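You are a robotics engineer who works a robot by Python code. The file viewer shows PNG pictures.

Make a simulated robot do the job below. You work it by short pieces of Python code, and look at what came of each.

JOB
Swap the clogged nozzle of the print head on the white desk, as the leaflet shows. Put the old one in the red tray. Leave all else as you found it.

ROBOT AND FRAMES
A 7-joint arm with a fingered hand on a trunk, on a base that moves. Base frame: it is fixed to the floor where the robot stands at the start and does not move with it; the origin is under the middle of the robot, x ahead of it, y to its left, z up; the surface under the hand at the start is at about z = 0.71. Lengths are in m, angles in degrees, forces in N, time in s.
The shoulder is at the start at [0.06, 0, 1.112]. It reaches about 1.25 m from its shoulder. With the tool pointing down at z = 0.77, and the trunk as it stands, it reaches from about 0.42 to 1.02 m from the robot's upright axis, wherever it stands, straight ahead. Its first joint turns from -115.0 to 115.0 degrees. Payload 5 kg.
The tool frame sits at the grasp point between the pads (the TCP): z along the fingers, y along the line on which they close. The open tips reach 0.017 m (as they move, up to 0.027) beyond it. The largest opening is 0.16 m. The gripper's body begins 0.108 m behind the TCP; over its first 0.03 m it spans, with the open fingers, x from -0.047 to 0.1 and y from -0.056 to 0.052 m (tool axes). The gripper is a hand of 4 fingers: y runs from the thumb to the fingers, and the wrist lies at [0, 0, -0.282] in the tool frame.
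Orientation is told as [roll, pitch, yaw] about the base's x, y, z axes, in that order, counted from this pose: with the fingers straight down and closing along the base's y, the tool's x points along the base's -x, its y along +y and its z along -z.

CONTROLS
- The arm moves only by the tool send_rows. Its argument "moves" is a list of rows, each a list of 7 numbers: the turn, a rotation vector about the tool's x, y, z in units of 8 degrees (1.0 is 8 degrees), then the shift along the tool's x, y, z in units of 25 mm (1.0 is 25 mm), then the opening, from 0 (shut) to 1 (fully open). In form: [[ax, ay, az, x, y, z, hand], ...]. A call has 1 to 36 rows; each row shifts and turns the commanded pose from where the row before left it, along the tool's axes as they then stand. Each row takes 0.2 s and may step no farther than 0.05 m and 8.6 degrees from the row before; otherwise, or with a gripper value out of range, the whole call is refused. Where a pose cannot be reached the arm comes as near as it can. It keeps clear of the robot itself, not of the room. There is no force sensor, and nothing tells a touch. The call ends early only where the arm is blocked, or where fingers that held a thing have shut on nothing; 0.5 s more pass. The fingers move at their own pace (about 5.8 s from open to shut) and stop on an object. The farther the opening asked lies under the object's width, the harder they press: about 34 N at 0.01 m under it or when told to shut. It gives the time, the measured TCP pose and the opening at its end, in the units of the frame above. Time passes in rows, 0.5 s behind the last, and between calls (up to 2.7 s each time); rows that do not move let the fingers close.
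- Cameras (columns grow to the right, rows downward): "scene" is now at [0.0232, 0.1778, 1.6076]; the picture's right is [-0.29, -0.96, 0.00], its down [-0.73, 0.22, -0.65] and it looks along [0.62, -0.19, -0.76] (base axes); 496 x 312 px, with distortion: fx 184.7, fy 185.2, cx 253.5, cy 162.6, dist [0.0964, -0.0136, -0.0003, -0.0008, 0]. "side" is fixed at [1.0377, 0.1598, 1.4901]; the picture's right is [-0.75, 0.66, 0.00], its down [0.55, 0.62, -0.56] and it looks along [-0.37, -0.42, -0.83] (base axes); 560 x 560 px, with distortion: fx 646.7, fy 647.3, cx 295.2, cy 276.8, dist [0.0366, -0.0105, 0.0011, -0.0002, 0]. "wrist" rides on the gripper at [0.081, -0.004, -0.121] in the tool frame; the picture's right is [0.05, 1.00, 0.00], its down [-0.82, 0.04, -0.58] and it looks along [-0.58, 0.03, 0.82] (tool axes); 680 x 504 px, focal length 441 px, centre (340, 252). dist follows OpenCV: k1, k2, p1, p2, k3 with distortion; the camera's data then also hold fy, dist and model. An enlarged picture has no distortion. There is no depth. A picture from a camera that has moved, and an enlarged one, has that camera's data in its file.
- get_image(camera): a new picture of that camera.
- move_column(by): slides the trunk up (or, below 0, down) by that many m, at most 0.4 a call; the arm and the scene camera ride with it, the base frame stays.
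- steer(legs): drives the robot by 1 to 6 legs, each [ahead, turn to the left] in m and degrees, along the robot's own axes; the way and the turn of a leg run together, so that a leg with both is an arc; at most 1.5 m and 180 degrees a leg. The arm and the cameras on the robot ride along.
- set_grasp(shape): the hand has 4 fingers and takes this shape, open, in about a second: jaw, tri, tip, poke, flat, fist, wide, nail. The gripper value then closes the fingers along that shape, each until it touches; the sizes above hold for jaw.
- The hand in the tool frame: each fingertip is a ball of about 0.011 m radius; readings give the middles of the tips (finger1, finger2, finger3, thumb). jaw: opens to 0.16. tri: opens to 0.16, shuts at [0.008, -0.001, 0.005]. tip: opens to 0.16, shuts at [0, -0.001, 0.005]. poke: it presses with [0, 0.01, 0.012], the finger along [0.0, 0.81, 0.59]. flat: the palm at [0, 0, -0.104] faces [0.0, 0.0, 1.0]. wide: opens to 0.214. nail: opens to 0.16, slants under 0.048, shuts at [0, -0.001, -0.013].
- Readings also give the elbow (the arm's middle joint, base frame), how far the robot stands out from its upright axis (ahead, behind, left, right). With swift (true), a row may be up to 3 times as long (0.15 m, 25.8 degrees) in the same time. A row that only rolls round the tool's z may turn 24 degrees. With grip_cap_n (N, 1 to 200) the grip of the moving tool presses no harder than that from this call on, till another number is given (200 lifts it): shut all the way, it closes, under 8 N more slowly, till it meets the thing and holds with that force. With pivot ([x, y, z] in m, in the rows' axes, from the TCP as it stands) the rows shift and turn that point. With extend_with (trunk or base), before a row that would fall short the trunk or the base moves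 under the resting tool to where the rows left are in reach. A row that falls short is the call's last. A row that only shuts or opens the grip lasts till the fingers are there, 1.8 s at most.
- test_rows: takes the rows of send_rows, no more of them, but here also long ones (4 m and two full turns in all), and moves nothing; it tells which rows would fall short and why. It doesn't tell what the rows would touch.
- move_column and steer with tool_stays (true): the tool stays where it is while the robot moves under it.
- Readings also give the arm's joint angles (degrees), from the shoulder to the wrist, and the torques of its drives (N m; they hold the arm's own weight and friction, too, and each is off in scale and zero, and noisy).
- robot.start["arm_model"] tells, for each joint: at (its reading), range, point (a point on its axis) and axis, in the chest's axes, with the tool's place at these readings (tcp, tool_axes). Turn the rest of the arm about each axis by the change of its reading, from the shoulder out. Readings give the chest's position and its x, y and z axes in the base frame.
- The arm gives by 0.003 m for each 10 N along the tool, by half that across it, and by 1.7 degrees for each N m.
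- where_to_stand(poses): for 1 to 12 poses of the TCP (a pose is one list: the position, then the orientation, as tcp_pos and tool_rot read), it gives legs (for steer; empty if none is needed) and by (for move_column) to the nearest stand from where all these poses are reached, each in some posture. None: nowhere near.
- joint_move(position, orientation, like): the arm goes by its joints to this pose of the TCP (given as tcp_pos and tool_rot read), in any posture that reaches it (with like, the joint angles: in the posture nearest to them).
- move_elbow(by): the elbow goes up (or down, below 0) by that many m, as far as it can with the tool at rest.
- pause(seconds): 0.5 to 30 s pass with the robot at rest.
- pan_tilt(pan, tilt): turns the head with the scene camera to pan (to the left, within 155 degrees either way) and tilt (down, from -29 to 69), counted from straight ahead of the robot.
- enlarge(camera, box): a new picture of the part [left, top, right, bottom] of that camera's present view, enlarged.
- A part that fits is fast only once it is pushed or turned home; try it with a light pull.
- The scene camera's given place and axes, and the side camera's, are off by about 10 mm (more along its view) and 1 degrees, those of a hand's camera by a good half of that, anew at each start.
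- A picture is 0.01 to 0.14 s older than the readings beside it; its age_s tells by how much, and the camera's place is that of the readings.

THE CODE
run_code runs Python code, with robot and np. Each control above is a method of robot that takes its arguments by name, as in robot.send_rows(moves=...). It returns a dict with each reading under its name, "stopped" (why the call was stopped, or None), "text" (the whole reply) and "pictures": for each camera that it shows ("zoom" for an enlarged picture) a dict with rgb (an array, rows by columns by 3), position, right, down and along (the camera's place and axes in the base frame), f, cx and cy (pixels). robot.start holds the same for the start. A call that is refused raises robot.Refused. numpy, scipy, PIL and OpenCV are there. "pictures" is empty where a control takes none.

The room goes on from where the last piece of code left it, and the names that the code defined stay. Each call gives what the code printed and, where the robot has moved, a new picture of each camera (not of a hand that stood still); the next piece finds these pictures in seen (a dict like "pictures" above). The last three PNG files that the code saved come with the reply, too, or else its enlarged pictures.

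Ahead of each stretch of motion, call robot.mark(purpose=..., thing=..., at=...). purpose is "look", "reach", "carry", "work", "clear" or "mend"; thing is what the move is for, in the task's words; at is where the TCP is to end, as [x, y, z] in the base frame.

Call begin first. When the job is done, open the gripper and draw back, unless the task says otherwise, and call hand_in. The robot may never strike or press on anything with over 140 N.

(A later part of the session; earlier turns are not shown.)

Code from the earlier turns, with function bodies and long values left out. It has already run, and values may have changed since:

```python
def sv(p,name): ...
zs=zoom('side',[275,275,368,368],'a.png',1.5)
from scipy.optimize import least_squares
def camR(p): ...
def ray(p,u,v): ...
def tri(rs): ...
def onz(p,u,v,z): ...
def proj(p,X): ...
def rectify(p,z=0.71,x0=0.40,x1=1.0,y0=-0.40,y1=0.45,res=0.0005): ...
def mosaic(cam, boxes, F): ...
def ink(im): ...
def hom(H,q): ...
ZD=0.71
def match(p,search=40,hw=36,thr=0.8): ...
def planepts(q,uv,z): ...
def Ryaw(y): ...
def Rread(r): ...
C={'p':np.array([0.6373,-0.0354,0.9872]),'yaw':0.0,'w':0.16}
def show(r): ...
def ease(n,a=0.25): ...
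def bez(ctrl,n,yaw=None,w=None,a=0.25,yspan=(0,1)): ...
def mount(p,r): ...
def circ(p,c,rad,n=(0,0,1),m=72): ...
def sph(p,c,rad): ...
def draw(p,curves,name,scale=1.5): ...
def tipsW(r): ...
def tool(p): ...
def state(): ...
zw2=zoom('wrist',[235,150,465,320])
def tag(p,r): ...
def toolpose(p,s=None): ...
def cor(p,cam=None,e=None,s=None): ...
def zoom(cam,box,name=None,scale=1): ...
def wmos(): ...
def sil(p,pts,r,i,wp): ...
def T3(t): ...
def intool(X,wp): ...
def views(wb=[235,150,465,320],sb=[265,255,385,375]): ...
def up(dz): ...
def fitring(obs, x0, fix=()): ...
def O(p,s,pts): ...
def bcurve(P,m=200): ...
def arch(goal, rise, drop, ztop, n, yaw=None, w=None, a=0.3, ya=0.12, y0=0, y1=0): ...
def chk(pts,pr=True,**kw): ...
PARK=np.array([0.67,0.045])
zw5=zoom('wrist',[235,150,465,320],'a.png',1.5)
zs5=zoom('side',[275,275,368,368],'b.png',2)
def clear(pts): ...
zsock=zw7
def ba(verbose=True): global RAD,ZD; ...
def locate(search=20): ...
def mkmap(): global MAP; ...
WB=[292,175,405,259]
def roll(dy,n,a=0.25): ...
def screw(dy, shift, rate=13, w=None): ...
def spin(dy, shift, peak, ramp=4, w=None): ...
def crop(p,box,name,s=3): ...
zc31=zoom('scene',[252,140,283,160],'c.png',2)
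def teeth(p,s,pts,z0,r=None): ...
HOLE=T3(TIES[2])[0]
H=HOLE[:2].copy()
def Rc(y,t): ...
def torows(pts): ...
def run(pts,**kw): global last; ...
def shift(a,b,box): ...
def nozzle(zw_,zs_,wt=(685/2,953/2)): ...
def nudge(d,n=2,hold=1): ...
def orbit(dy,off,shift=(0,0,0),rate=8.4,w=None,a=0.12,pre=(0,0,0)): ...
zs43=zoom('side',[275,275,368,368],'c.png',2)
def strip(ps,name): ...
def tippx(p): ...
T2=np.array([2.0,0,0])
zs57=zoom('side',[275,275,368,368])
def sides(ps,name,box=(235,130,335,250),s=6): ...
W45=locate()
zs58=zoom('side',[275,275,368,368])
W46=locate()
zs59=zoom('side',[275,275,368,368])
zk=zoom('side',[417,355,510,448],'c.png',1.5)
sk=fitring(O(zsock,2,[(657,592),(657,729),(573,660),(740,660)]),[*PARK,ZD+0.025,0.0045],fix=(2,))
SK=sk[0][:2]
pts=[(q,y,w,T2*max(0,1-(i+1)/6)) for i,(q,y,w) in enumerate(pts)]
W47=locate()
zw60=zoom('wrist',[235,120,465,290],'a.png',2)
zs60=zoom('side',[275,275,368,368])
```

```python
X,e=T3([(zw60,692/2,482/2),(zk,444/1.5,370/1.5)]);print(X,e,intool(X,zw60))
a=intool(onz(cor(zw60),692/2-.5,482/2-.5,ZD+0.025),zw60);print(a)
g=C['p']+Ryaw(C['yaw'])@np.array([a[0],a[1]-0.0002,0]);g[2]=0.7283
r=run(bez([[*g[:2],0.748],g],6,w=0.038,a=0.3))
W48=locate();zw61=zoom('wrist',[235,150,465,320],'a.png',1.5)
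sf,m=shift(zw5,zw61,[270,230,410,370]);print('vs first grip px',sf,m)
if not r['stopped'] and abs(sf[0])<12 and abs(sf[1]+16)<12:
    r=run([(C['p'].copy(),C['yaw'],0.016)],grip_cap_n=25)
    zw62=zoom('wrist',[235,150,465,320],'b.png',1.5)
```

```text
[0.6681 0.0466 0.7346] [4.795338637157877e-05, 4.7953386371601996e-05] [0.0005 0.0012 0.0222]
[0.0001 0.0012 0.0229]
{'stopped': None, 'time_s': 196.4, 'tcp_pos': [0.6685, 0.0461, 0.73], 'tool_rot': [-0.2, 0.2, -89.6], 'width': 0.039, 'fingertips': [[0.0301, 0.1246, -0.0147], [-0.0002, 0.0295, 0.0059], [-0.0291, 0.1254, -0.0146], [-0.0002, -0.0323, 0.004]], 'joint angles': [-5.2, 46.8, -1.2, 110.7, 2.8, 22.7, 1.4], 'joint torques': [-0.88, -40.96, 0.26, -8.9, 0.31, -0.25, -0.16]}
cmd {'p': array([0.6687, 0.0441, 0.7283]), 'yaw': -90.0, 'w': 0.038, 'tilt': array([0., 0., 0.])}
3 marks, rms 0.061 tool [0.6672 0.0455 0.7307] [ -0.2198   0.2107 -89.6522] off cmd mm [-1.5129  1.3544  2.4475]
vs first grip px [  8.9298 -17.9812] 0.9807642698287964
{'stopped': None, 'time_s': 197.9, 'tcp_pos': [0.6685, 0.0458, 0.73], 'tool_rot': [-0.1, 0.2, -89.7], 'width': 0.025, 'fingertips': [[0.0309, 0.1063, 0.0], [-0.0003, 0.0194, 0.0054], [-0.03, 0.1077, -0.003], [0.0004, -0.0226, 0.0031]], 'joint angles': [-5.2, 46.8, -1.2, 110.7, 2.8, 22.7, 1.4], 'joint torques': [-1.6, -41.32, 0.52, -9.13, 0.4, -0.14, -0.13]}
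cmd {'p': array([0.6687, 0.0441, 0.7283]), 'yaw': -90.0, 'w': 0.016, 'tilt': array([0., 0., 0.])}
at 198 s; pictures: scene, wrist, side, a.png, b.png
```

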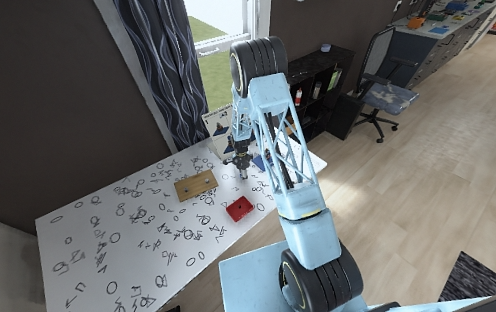

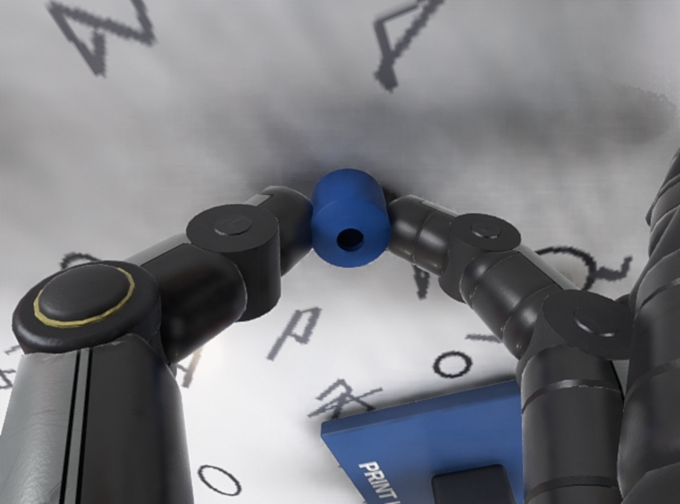

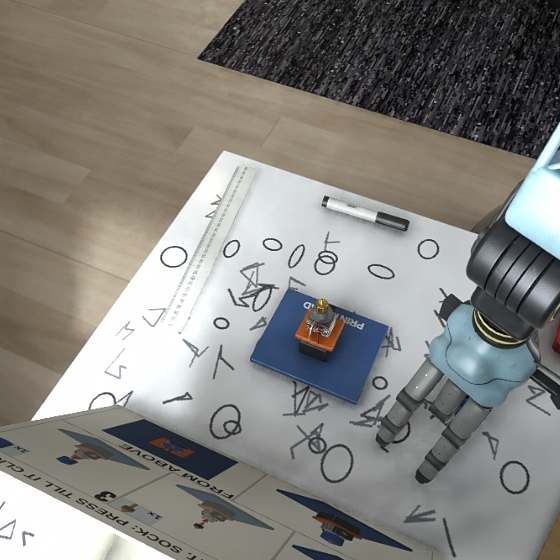

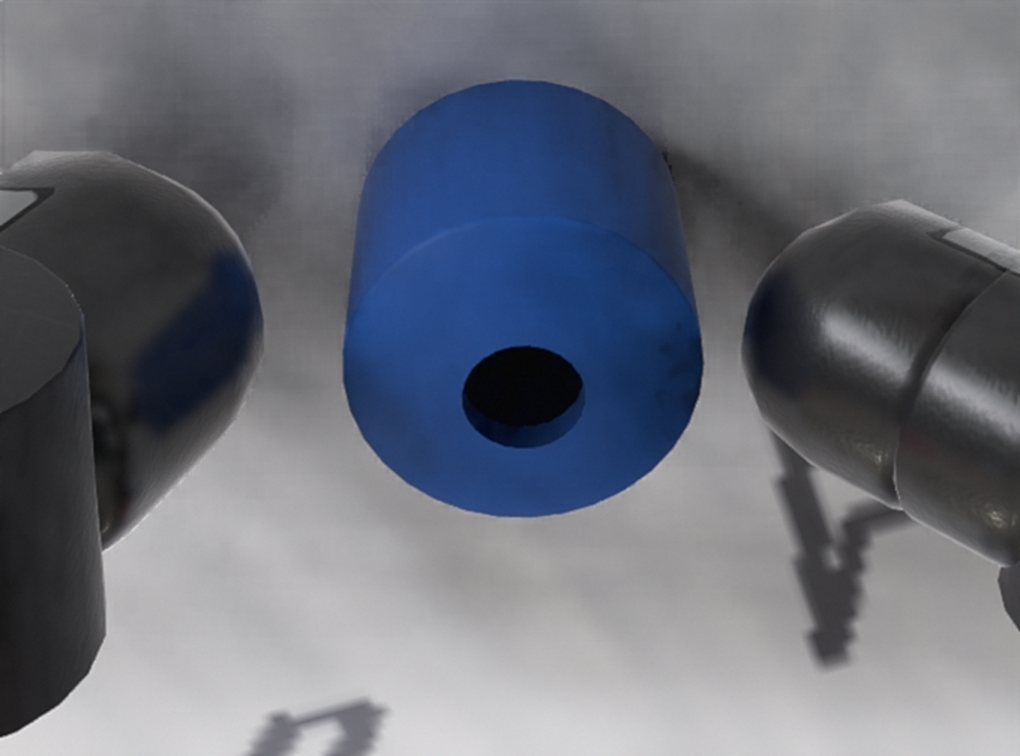

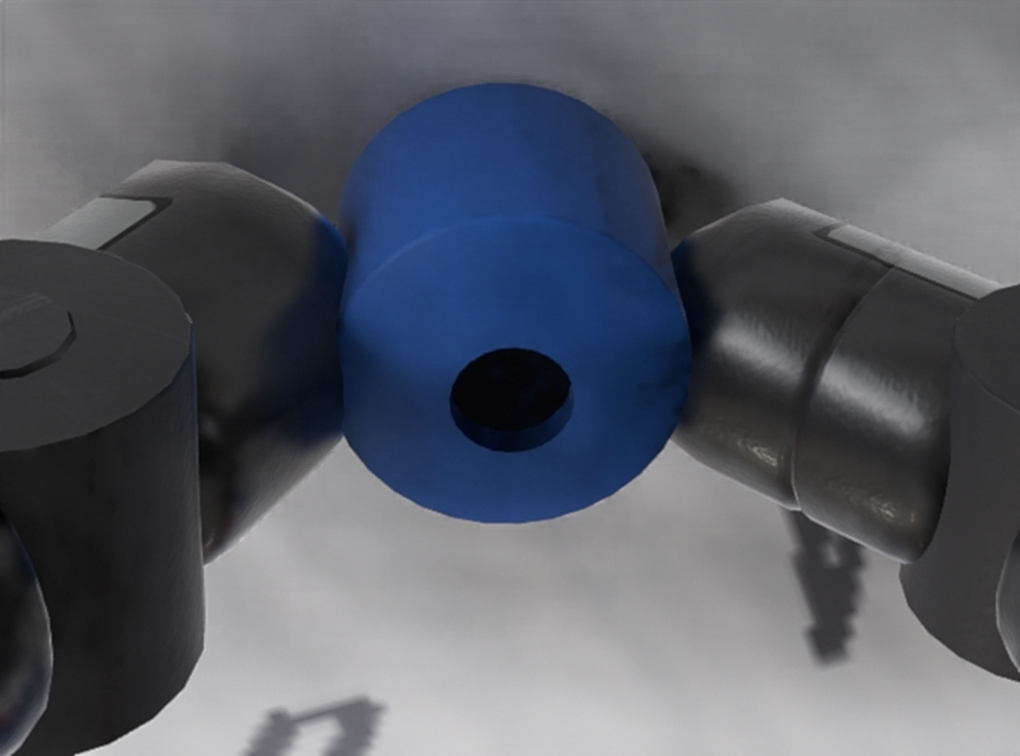

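```python
robot.mark(purpose='carry',thing='sock onto the print head',at=[H[0],H[1],0.818])
pts=arch([0.7450,-0.1343,0.846],0.02,0.014,(0.87,0.905),18,yaw=-117,a=0.33,y0=3,y1=2,ya=0.25);chk(pts);clear(pts)
r=run(pts+pts[-1:])
W49=locate();print('axis in tool',intool([*H,0.83],W49))
zw63=zoom('wrist',[250,130,450,278],'a.png',2)
zs63=zoom('side',[275,255,368,348],'b.png',2)
```

```text
max turn 2.763779528 max step 0.02524172810468414
[0.6687 0.0441 0.7304] -90.0 0.016
[0.6687 0.0441 0.7368] -90.0 0.016
[0.6687 0.0441 0.7474] -90.0 0.016
[0.669  0.0433 0.7623] -90.4 0.016
[0.6707 0.0395 0.7809] -91.7 0.016
[0.6744 0.0307 0.8022] -93.8 0.016
[0.6803 0.017  0.8225] -96.6 0.016
[ 0.6876 -0.0001  0.8396] -99.4 0.016
[ 0.6959 -0.0194  0.8536] -102.1 0.016
[ 0.7048 -0.0403  0.8646] -104.9 0.016
[ 0.7142 -0.0623  0.8727] -107.6 0.016
[ 0.7239 -0.085   0.8777] -110.4 0.016
[ 0.7331 -0.1065  0.8786] -113.2 0.016
[ 0.7404 -0.1236  0.8748] -115.3 0.016
[ 0.7446 -0.1335  0.865 ] -116.6 0.016
[ 0.745  -0.1343  0.8545] -117.0 0.016
[ 0.745  -0.1343  0.8481] -117.0 0.016
[ 0.745  -0.1343  0.846 ] -117.0 0.016
every row is in reach
fingertips at the last pose, as now bent (base frame): [[0.854, -0.153, 0.848], [0.763, -0.141, 0.843], [0.828, -0.207, 0.851], [0.725, -0.122, 0.845]]
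clearance to head, mm [100, 100, 100, 99, 93, 81, 64, 46, 31, 26, 30, 30, 31, 27, 17, 7, 0, -2]
{'stopped': None, 'time_s': 202.0, 'tcp_pos': [0.746, -0.1332, 0.8475], 'tool_rot': [-0.1, 0.1, -116.7], 'width': 0.0249, 'fingertips': [[0.0294, 0.1028, 0.0021], [-0.0003, 0.0194, 0.0054], [-0.0293, 0.0959, 0.0039], [0.0004, -0.0226, 0.0031]], 'joint angles': [4.1, 42.6, -9.5, 97.5, 9.9, 40.9, 8.1], 'joint torques': [-1.53, -43.77, -1.23, -12.16, 0.41, -0.21, -0.13]}
cmd {'p': array([ 0.745 , -0.1343,  0.846 ]), 'yaw': -117.0, 'w': 0.016, 'tilt': array([0., 0., 0.])}
8 marks, rms 0.045 tool [ 0.7455 -0.1328  0.8477] [  -0.1282    0.052  -116.6514] off cmd mm [0.4534 1.529  1.6604]
axis in tool [ 0.0006 -0.0003  0.0177]
at 202 s; pictures: scene, wrist, side, a.png, b.png
```

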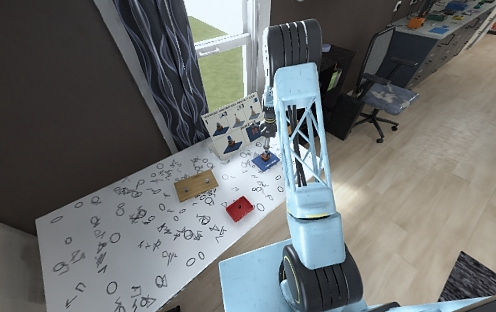

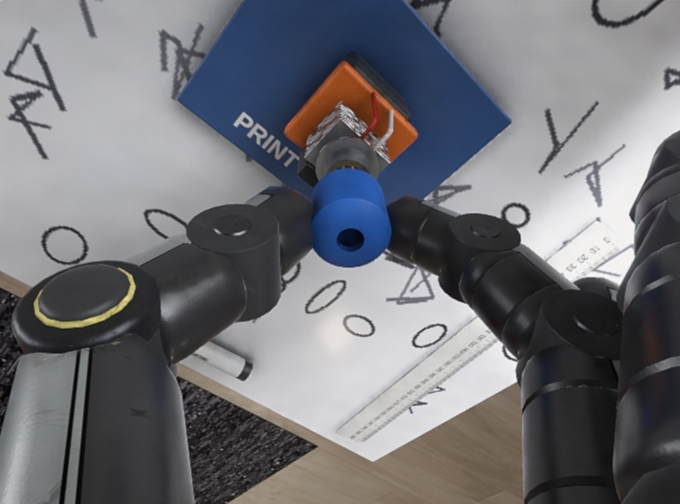

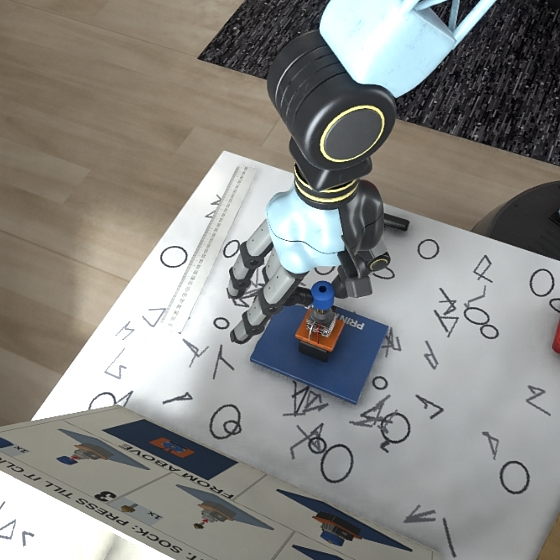

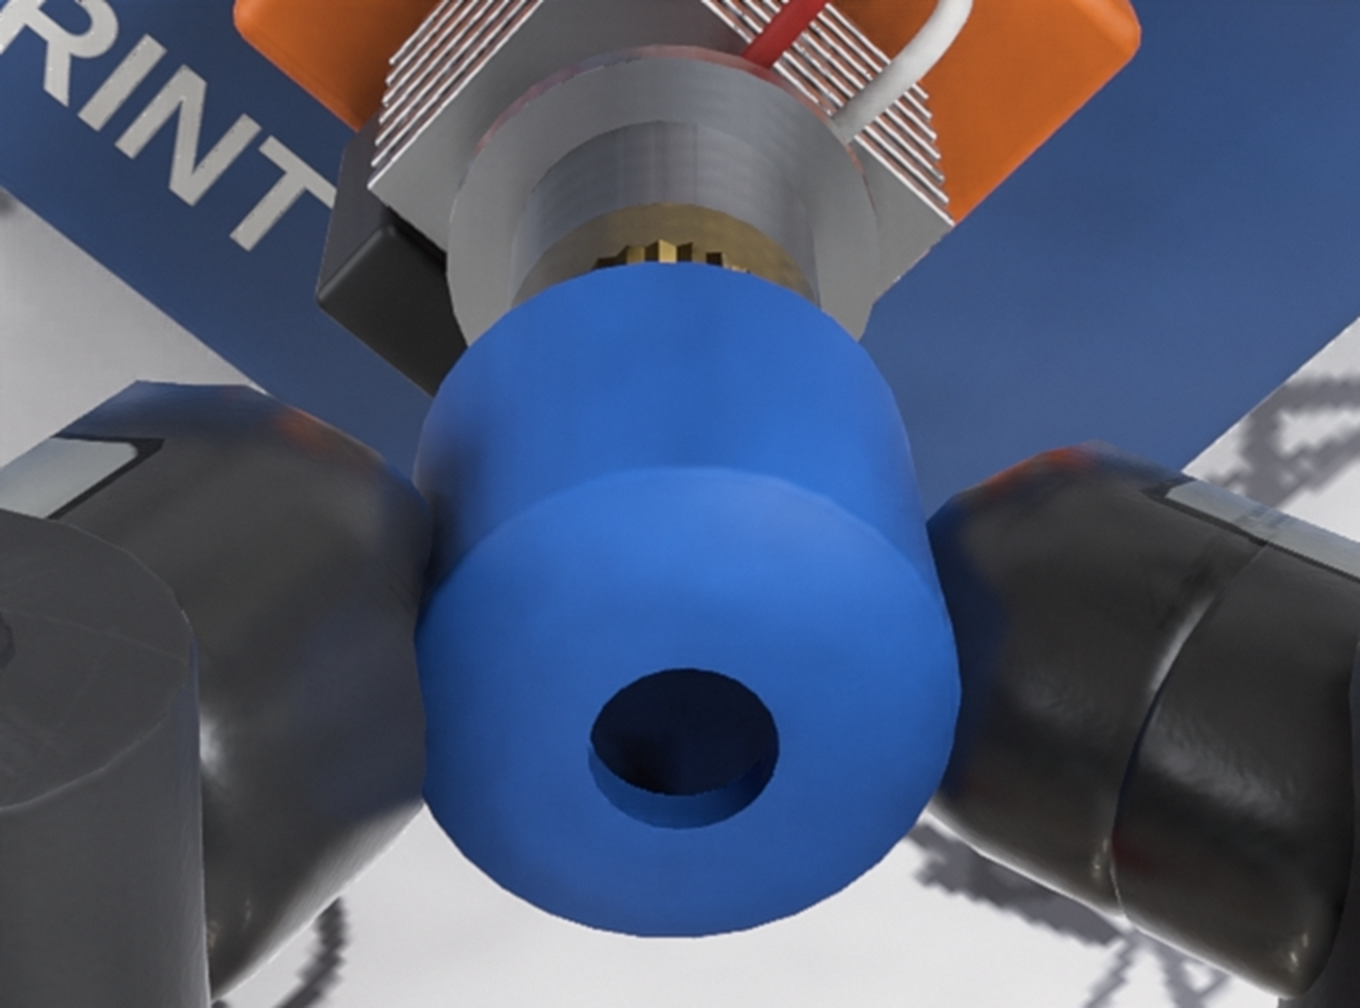

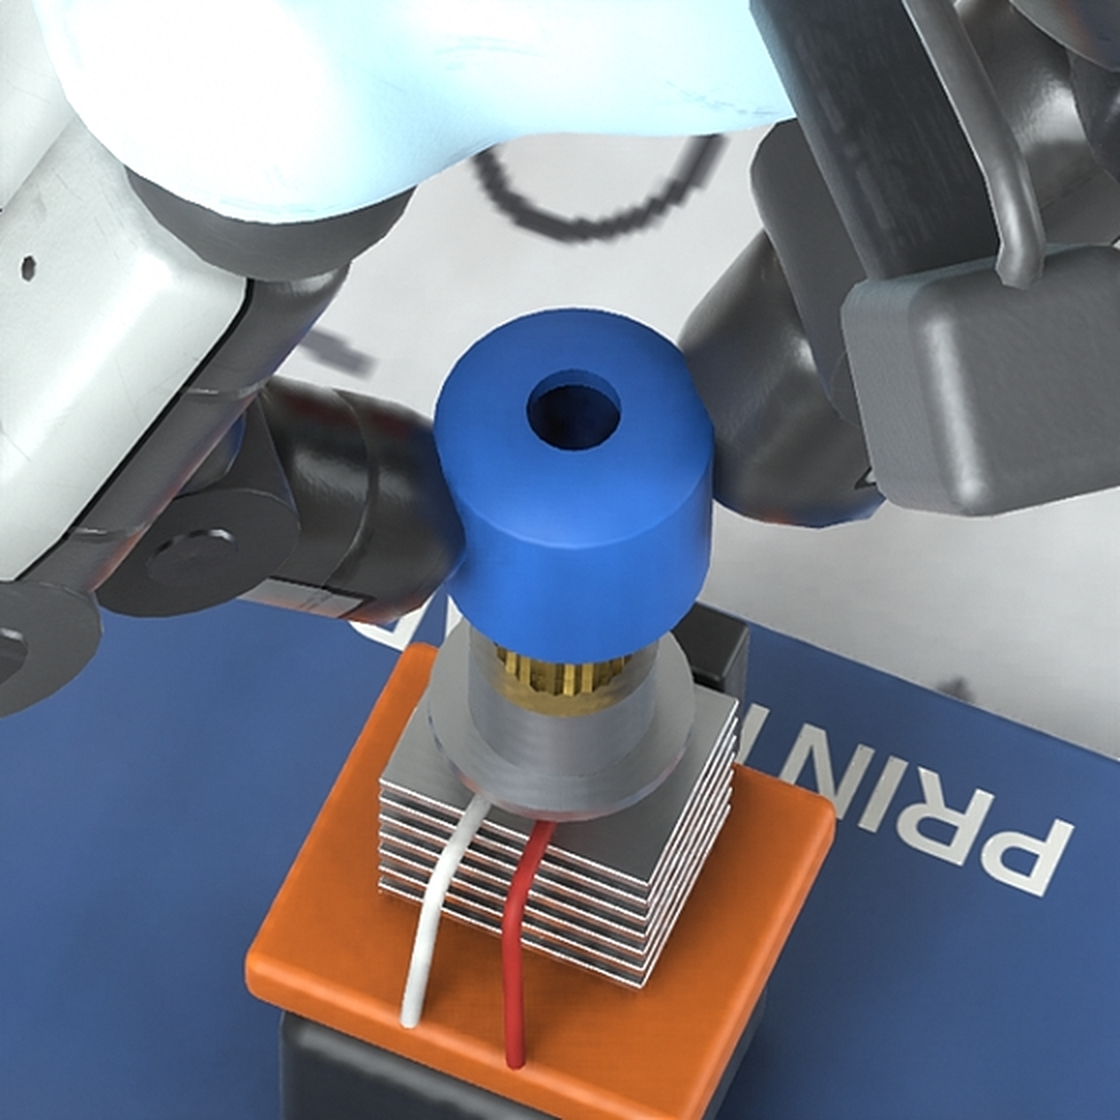

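```python
zc63=zoom('scene',[252,140,283,160],'c.png',2)
def sockfit(obs,x0,zprior=None):
    G={'h':(0,0.0045),'s':(-0.0033,0.01342),'b':(-0.025,0.0135)}
    def f(x):
        ax=np.array([x[3],x[4],1.]);ax/=np.linalg.norm(ax);res=[]
        for k,p,u,v in obs:
            c=x[:3]+ax*G[k][0];o,d=ray(cor(p),u-.5,v-.5);P=o+d*((c-o)@ax)/(d@ax)
            res.append((np.linalg.norm(P-c)-G[k][1])/{'wrist':0.00008,'side':0.00015,'scene':0.0005}[p['cam']])
        if zprior:res.append((x[2]-zprior)/0.0006)
        return res
    s=least_squares(f,x0,x_scale=[.001,.001,.001,.01,.01]);x=s.x;ax=np.array([x[3],x[4],1.])
    print('top',x[:3],'top-H',(x[:2]-H)*1000,'bottom-H',(x[:2]-0.025*x[3:]-H)*1000,'tilt',np.degrees(x[3:]),'res',np.round(s.fun,1));return x
def OO(k,p,s,pts): return [(k,p,u/s,v/s) for u,v in pts]
print('as first found:');x=sockfit(OO('s',zw2,2,[(683,312),(683,714),(439,505),(925,505)])+OO('s',zs,1.5,[(423,342),(423,168),(322,255),(526,258)])+OO('b',zw2,2,[(683,122),(520,178),(850,188)])+OO('b',zs,1.5,[(420,427),(350,403),(490,403)])+OO('h',zw2,2,[(682,486),(682,623),(599,555),(765,555)])+OO('h',zs,1.5,[(390,241),(459,242),(424,270)]),[*H,0.822,0,0]);SEAT=x[2]
print('now:');x=sockfit(OO('h',zw63,2,[(588,748),(779,748),(684,668),(684,828)])+OO('s',zw63,2,[(690,467),(685,938),(961,690),(450,835),(900,845)])+OO('b',zw63,2,[(670,262),(512,309),(820,311),(440,390),(886,380)])+OO('h',zs63,2,[(527,409),(622,410),(574,369),(574,450)])+OO('s',zs63,2,[(575,308),(570,547),(434,425),(714,435)])+OO('b',zs63,2,[(570,664),(470,624),(670,629)]),[*H,0.852,0,0],0.8517)
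print('tilt in yaw frame',np.degrees((Ryaw(C['yaw']).T@[x[3],x[4],0])[:2]));print(proj(cor(zc63),x[:3])*2,proj(cor(zc31),HOLE)*2)
```

```text
as first found:
top [ 0.7455 -0.1322  0.8223] top-H [ 0.1571 -0.1413] bottom-H [-0.1386 -0.2991] tilt [0.6777 0.3617] res [-1.6  2.8 -0.2 -0.3 -1.4  0.6 -0.1  0.7  0.7  3.   3.1  2.5  3.3  1.6  1.   0.3  0.2 -0.2 -0.1  0.7 -1.9]
now:
top [ 0.7464 -0.1314  0.853 ] top-H [0.9706 0.6733] bottom-H [0.1637 0.7149] tilt [ 1.8492 -0.0953] res [ 0.8 -0.6 -0.5  0.8 -3.2  3.   0.  -0.5  2.4 -0.2  0.8 -2.3 -0.3 -1.1 -0.8  1.5 -3.   3.4 -2.6  2.2 -1.   0.9  4.4  2.9  2.9  2.2]
tilt in yaw frame [0.7546 1.6909]
[478.2854 152.2493] [468.1795 320.6579]
at 202 s; pictures: c.png
```

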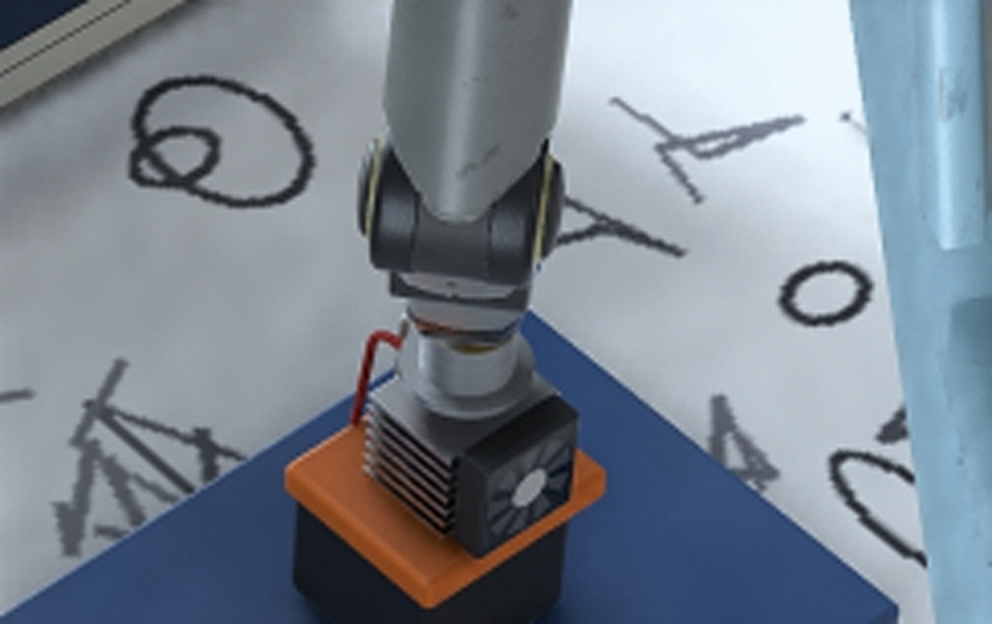

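```python
def sockfit(obs,x0,zprior=None,sz=0.0003):
    G={'h':(0,0.0045),'s':(-0.0032,0.01342),'b':(-0.0247,0.01395)}
    def f(x):
        ax=np.array([x[3],x[4],1.]);ax/=np.linalg.norm(ax);res=[]
        for k,p,u,v in obs:
            c=x[:3]+ax*G[k][0];o,d=ray(cor(p),u-.5,v-.5);P=o+d*((c-o)@ax)/(d@ax)
            res.append((np.linalg.norm(P-c)-G[k][1])/{'wrist':0.00012,'side':0.0002,'scene':0.0005}[p['cam']])
        if zprior:res.append((x[2]-zprior)/sz)
        return res
    s=least_squares(f,x0,x_scale=[.001,.001,.001,.01,.01]);x=s.x
    print('top',x[:3],'top-H',(x[:2]-H)*1000,'bottom-H',(x[:2]-0.025*x[3:]-H)*1000,'tilt',np.degrees(x[3:]),'res',np.round(s.fun,1));return x
x=sockfit(OO('s',zw2,2,[(683,312),(683,714),(439,505),(925,505)])+OO('s',zs,1.5,[(423,342),(423,168),(322,255),(526,258)])+OO('b',zw2,2,[(683,122),(520,178),(850,188)])+OO('b',zs,1.5,[(420,427),(350,403),(490,403)])+OO('h',zw2,2,[(682,486),(682,623),(599,555),(765,555)])+OO('h',zs,1.5,[(390,241),(459,242),(424,270)]),[*H,0.822,0,0]);SEAT=x[2]
ow=OO('h',zw63,2,[(588,748),(779,748),(684,668),(684,828)])+OO('s',zw63,2,[(690,467),(685,938),(961,690),(450,835),(900,845)])+OO('b',zw63,2,[(670,262),(512,309),(820,311),(440,390),(886,380)])
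os_=OO('h',zs63,2,[(527,409),(622,410),(574,369),(574,450)])+OO('s',zs63,2,[(575,308),(570,547),(434,425),(714,435)])+OO('b',zs63,2,[(570,664),(470,624),(670,629)])
x=sockfit(ow,[*H,0.852,0,0]);print(intool(x[:3],zw63))
x=sockfit(os_,[*H,0.852,0,0],0.852)
x=sockfit(ow+os_,[*H,0.852,0,0],0.852)
print('tilt in yaw frame',np.degrees((Ryaw(C['yaw']).T@[x[3],x[4],0])[:2]),intool(x[:3],zw63))
print('flange by wrist',fitring(O(zw63,2,[(447,255),(879,255),(663,59)]),[*H,0.7972,0.0134],fix=(2,))[0][:2]-H)
```

```text
top [ 0.7455 -0.1322  0.8224] top-H [ 0.1048 -0.1803] bottom-H [ 0.0473 -0.2145] tilt [0.1316 0.0783] res [-0.9 -0.3 -0.2 -0.3  0.1  0.  -0.   0.5 -0.6  0.   0.5  0.3  0.5 -0.5  0.5 -0.3  0.2 -0.3 -0.   0.4 -0.6]
top [ 0.7461 -0.132   0.8522] top-H [0.7565 0.0803] bottom-H [-0.2671 -0.1298] tilt [2.3458 0.4814] res [ 1.  -0.3  0.3 -0.1 -0.6  0.   0.7 -0.8  0.9  1.3  1.  -0.7 -1.3 -1.2]
[ 0.001   0.0003 -0.0045]
top [ 0.7461 -0.1314  0.852 ] top-H [0.697  0.6591] bottom-H [-0.0612  0.4233] tilt [1.7377 0.5404] res [ 0.1  0.2 -0.   0.2 -0.3 -0.3  0.  -0.1  0.5 -0.4 -0.4 -0. ]
top [ 0.7462 -0.1317  0.8523] top-H [0.7936 0.3392] bottom-H [-0.1647 -0.002 ] tilt [2.1963 0.782 ] res [ 0.4  0.2 -1.3  1.1 -2.2  0.9  0.9 -0.6  1.6  0.2  0.3 -1.6 -1.6 -1.9 -1.2  1.7 -2.   2.  -2.7  1.3 -1.3  1.4  3.   0.6  2.2  1.1]
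tilt in yaw frame [1.6938 1.6019] [ 0.0013  0.0002 -0.0047]
flange by wrist [-0.0001 -0.0003]
at 202 s; pictures: none, as the robot has not moved
```

```python
T3_=np.array([-1.6,1.3,0]);SB=np.array([0.0005,-0.0005,0.0203]);b0=C['p']+Rc(C['yaw'],C['tilt'])@SB
pts=[(b0+[0.0001*e,-0.0001*e,-z]-Rc(C['yaw'],T3_*e)@SB,C['yaw'],C['w'],T3_*e) for e,z in zip((0.2,0.55,0.85,1,1,1,1,1,1),(0.0012,0.0045,0.009,0.013,0.016,0.0185,0.021,0.023,0.024))]
r=run(pts)
W50=locate();print('axis in tool',intool([*H,0.815],W50))
zw64=zoom('wrist',[250,130,450,278],'a.png',2);print('in hand',shift(zw63,zw64,[230,400,460,490]))
zs64=zoom('side',[275,275,368,368],'b.png',1.5)
```

```text
{'stopped': None, 'time_s': 204.1, 'tcp_pos': [0.7445, -0.1331, 0.8244], 'tool_rot': [1.3, 1.3, -116.6], 'width': 0.0249, 'fingertips': [[0.0294, 0.1028, 0.0021], [-0.0003, 0.0194, 0.0054], [-0.0293, 0.0959, 0.0039], [0.0004, -0.0226, 0.0031]], 'joint angles': [5.3, 43.7, -8.2, 99.0, 11.0, 36.5, 6.6], 'joint torques': [-2.72, -43.0, -1.04, -12.27, 0.61, -0.2, -0.07]}
cmd {'p': array([ 0.7444, -0.1346,  0.822 ]), 'yaw': -117.0, 'w': 0.016, 'tilt': array([-1.6,  1.3,  0. ])}
8 marks, rms 0.074 tool [ 0.7447 -0.1323  0.8245] [   1.2906    1.3225 -116.6012] off cmd mm [0.3147 2.2618 2.5331]
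axis in tool [0.0003 0.0003 0.0095]
in hand (array([11.2972,  5.6729], dtype=float32), 0.8843018412590027)
at 204 s; pictures: scene, wrist, side, a.png, b.png
```

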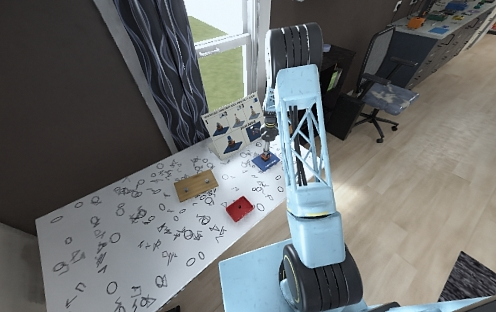

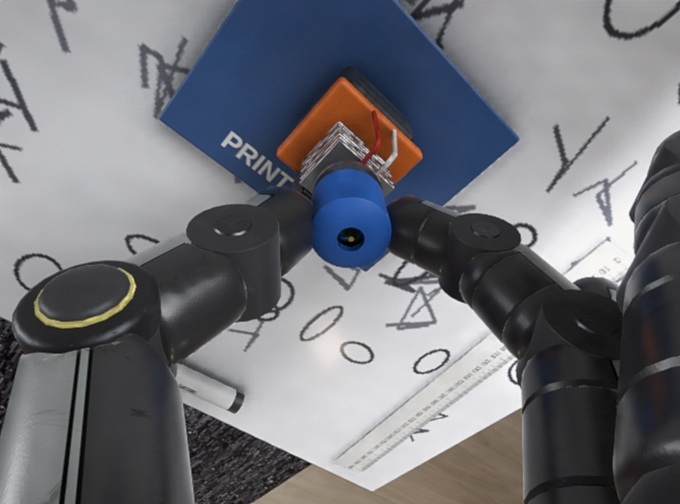

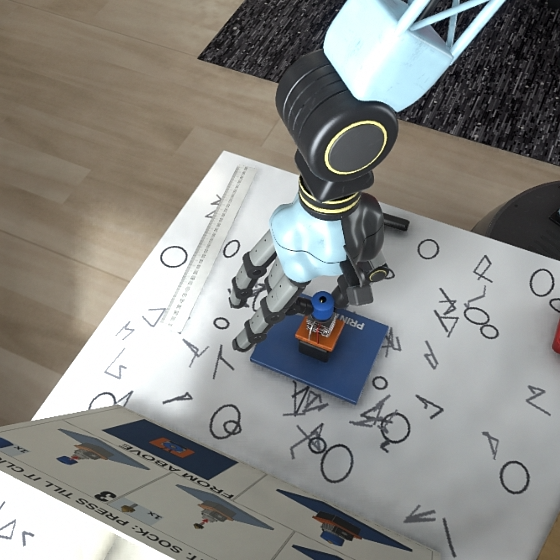

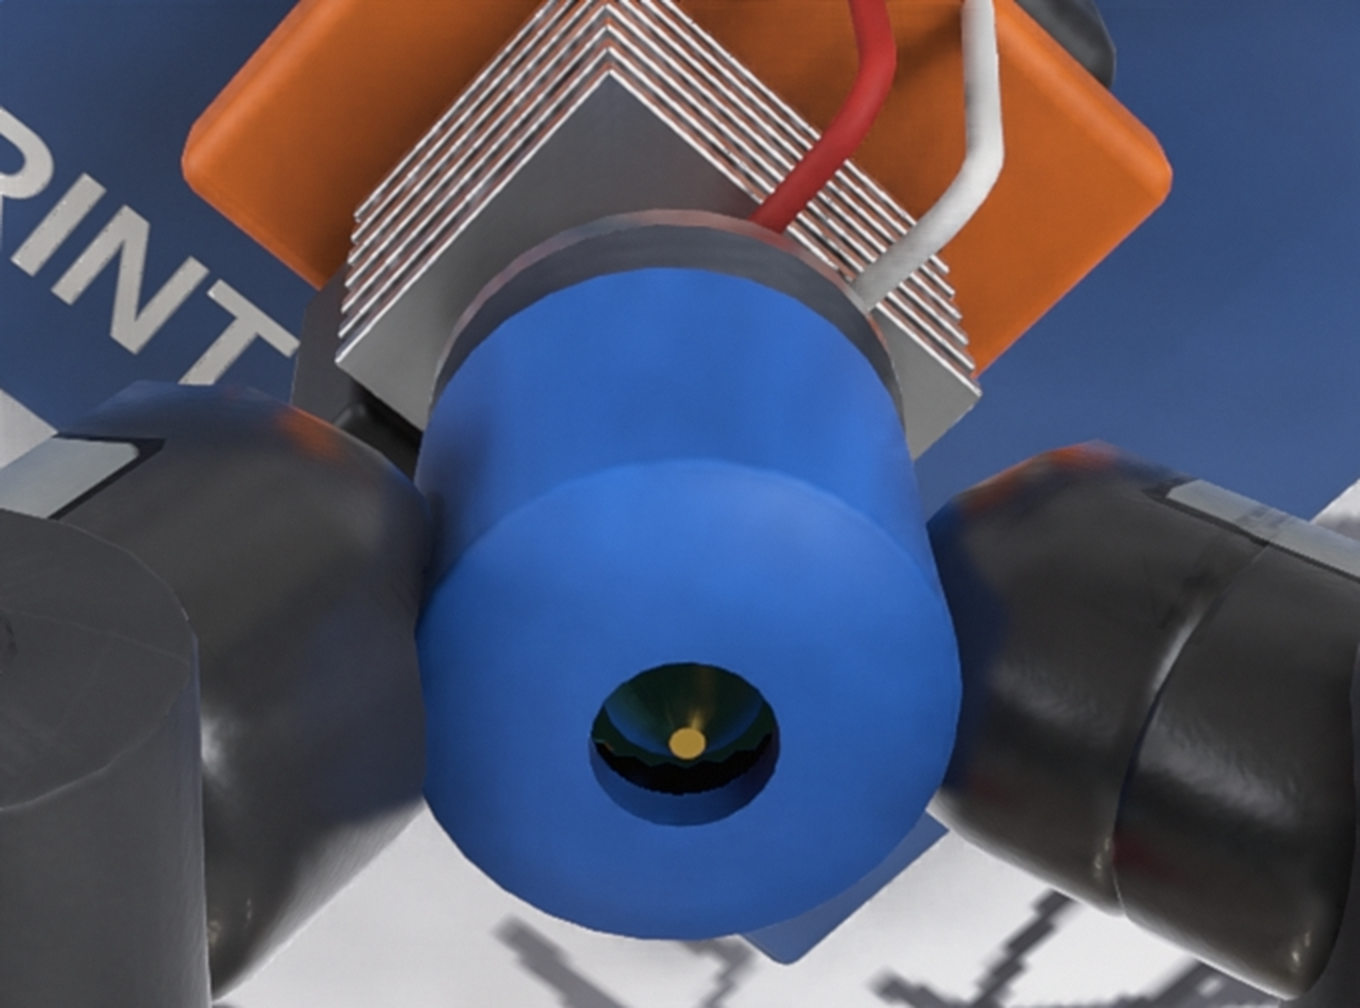

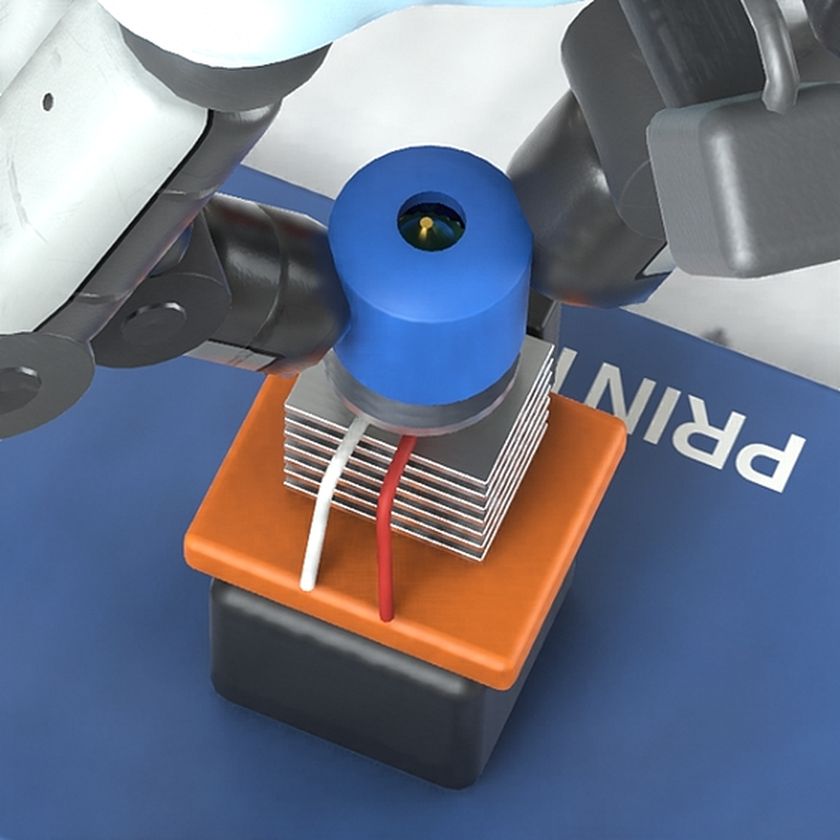

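```python
robot.mark(purpose='work',thing='press the sock till it clicks',at=[H[0],H[1],0.817])
pts=bez([up(-0.0105)],6,a=0.25);r=run(pts+pts[-1:])
W51=locate();print('axis in tool',intool([*H,0.81],W51))
zw65=zoom('wrist',[250,130,450,278],'a.png',2)
zs65=zoom('side',[275,275,368,368]);sides([zs,zs65],'b.png',(195,100,370,310),4)
```

```text
{'stopped': None, 'time_s': 205.6, 'tcp_pos': [0.7452, -0.1336, 0.8163], 'tool_rot': [1.4, 1.3, -116.6], 'width': 0.0247, 'fingertips': [[0.0294, 0.1028, 0.0021], [-0.0003, 0.0194, 0.0054], [-0.0293, 0.0959, 0.0039], [0.0004, -0.0226, 0.0031]], 'joint angles': [5.5, 44.3, -8.0, 99.1, 11.2, 35.6, 6.4], 'joint torques': [-2.36, -38.27, -0.5, -8.71, 0.63, 0.25, -0.09]}
cmd {'p': array([ 0.7444, -0.1346,  0.8115]), 'yaw': -117.0, 'w': 0.016, 'tilt': array([-1.6,  1.3,  0. ])}
8 marks, rms 0.057 tool [ 0.7445 -0.1333  0.8167] [   1.3955    1.3332 -116.6296] off cmd mm [0.1521 1.281  5.1866]
axis in tool [0.0013 0.0001 0.0067]
at 206 s; pictures: scene, wrist, side, a.png, b.png
```

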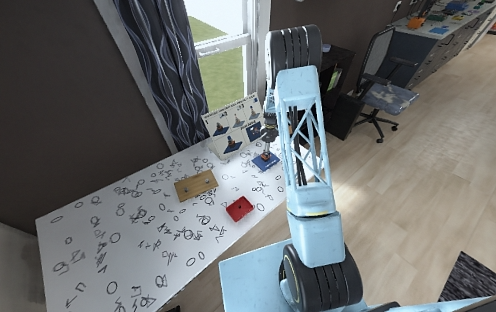

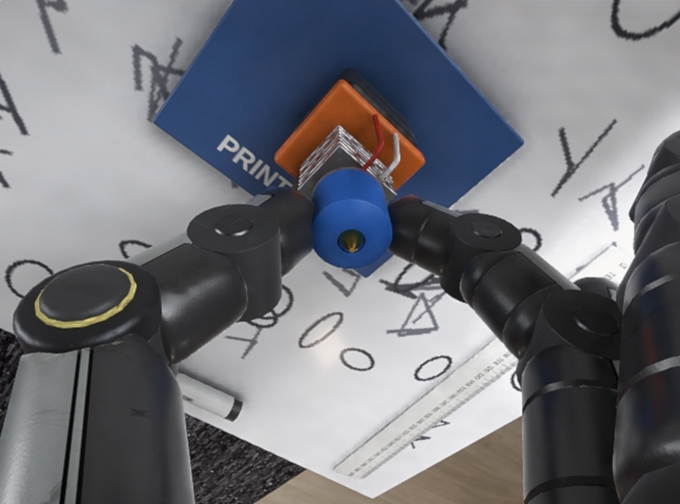

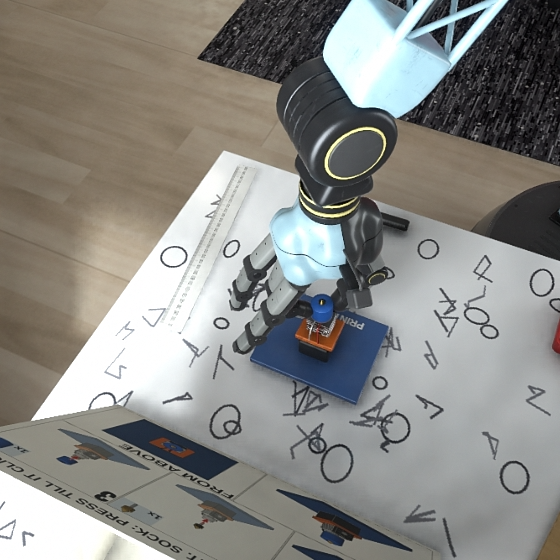

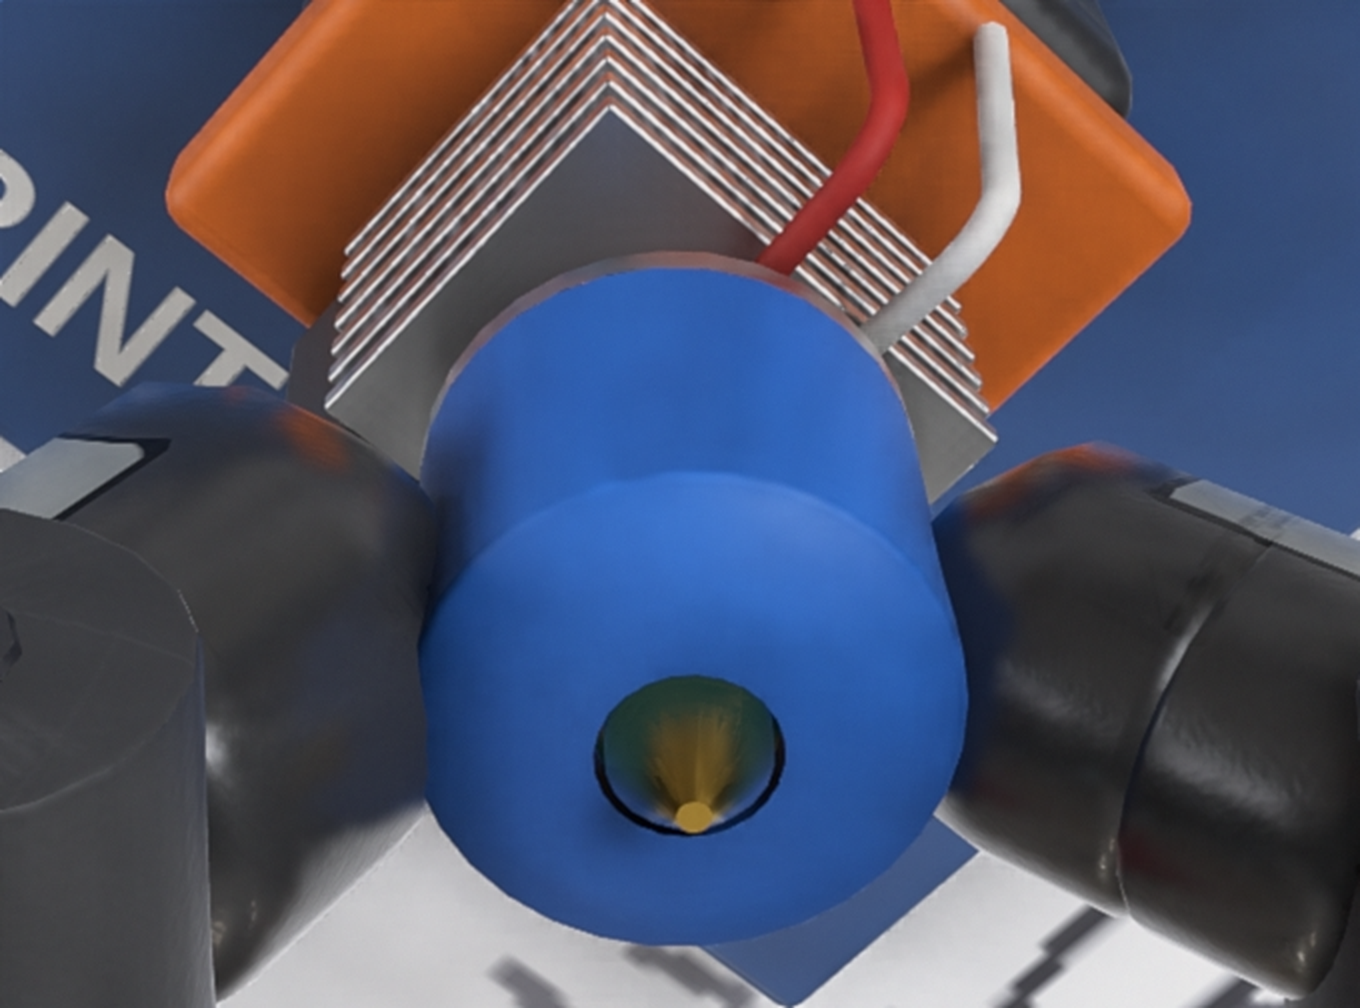

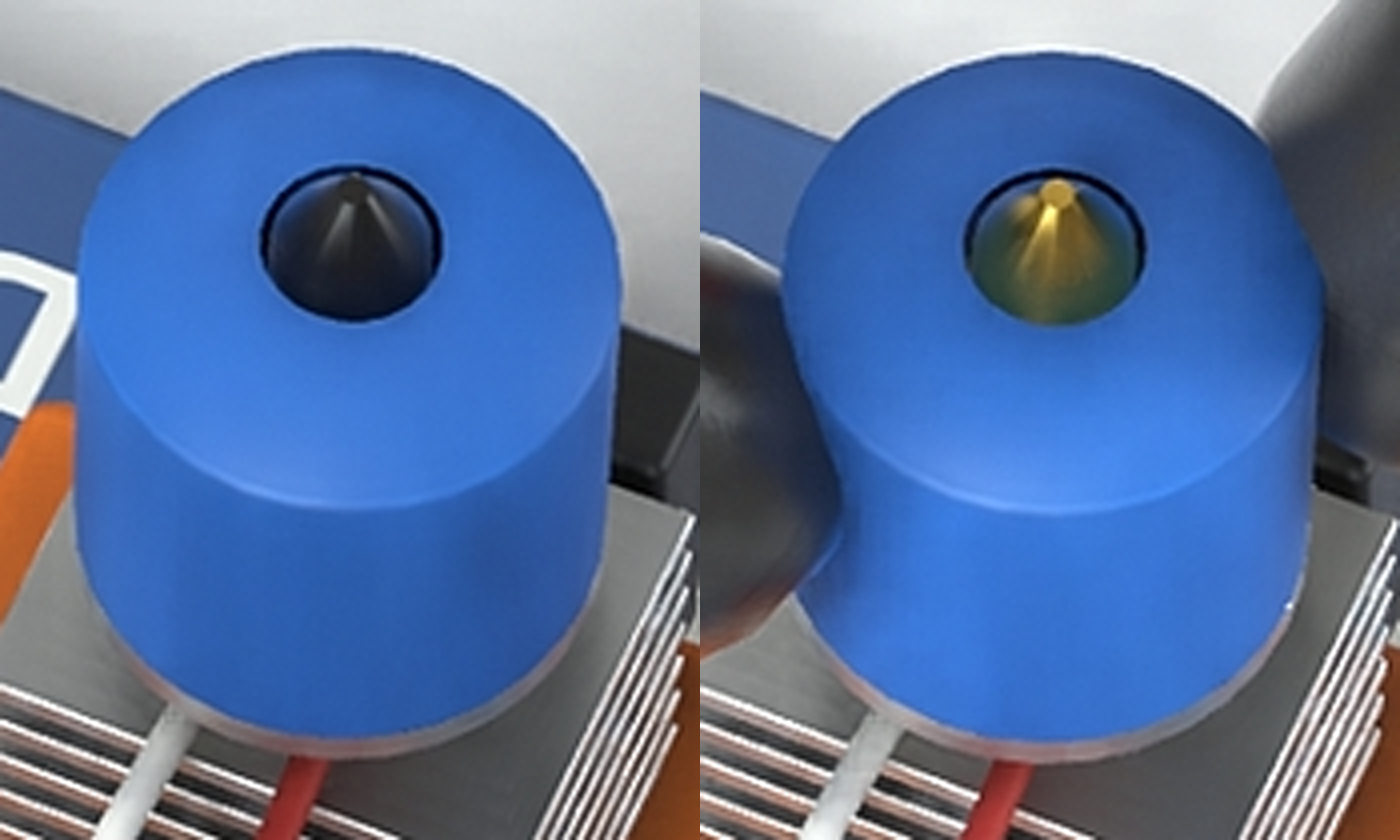

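```python
robot.mark(purpose='work',thing='check the sock with a light pull',at=[H[0],H[1],0.818])
pts=bez([[*C['p'][:2],0.8168]],4,a=0.3);r=run(pts+pts[-1:])
W52=locate();print('axis in tool',intool([*H,0.81],W52))
zw66=zoom('wrist',[250,130,450,278],'a.png',2)
zs66=zoom('side',[275,275,368,368]);sides([zs65,zs66],'b.png',(195,100,370,310),4)
print('sock shift',shift(zs65,zs66,[245,108,325,135]),shift(zs65,zs66,[245,200,325,250]))
```

```text
{'stopped': None, 'time_s': 206.7, 'tcp_pos': [0.7455, -0.1337, 0.8178], 'tool_rot': [1.3, 1.3, -116.6], 'width': 0.0245, 'fingertips': [[0.0294, 0.1028, 0.0021], [-0.0003, 0.0194, 0.0054], [-0.0293, 0.0959, 0.0039], [0.0002, -0.0229, 0.0031]], 'joint angles': [5.5, 44.1, -8.0, 99.2, 11.1, 35.8, 6.5], 'joint torques': [-2.43, -44.35, -0.61, -11.88, 0.49, 0.51, -0.16]}
cmd {'p': array([ 0.7444, -0.1346,  0.8168]), 'yaw': -117.0, 'w': 0.016, 'tilt': array([-1.6,  1.3,  0. ])}
8 marks, rms 0.038 tool [ 0.7446 -0.1333  0.8178] [   1.2824    1.3223 -116.6413] off cmd mm [0.2172 1.2374 0.9551]
axis in tool [ 0.0013 -0.      0.0078]
sock shift (array([-0.0169, -0.0448], dtype=float32), 0.9992682933807373) (array([-0.0381, -0.0078], dtype=float32), 0.9925752282142639)
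at 207 s; pictures: scene, wrist, side, a.png, b.png
```

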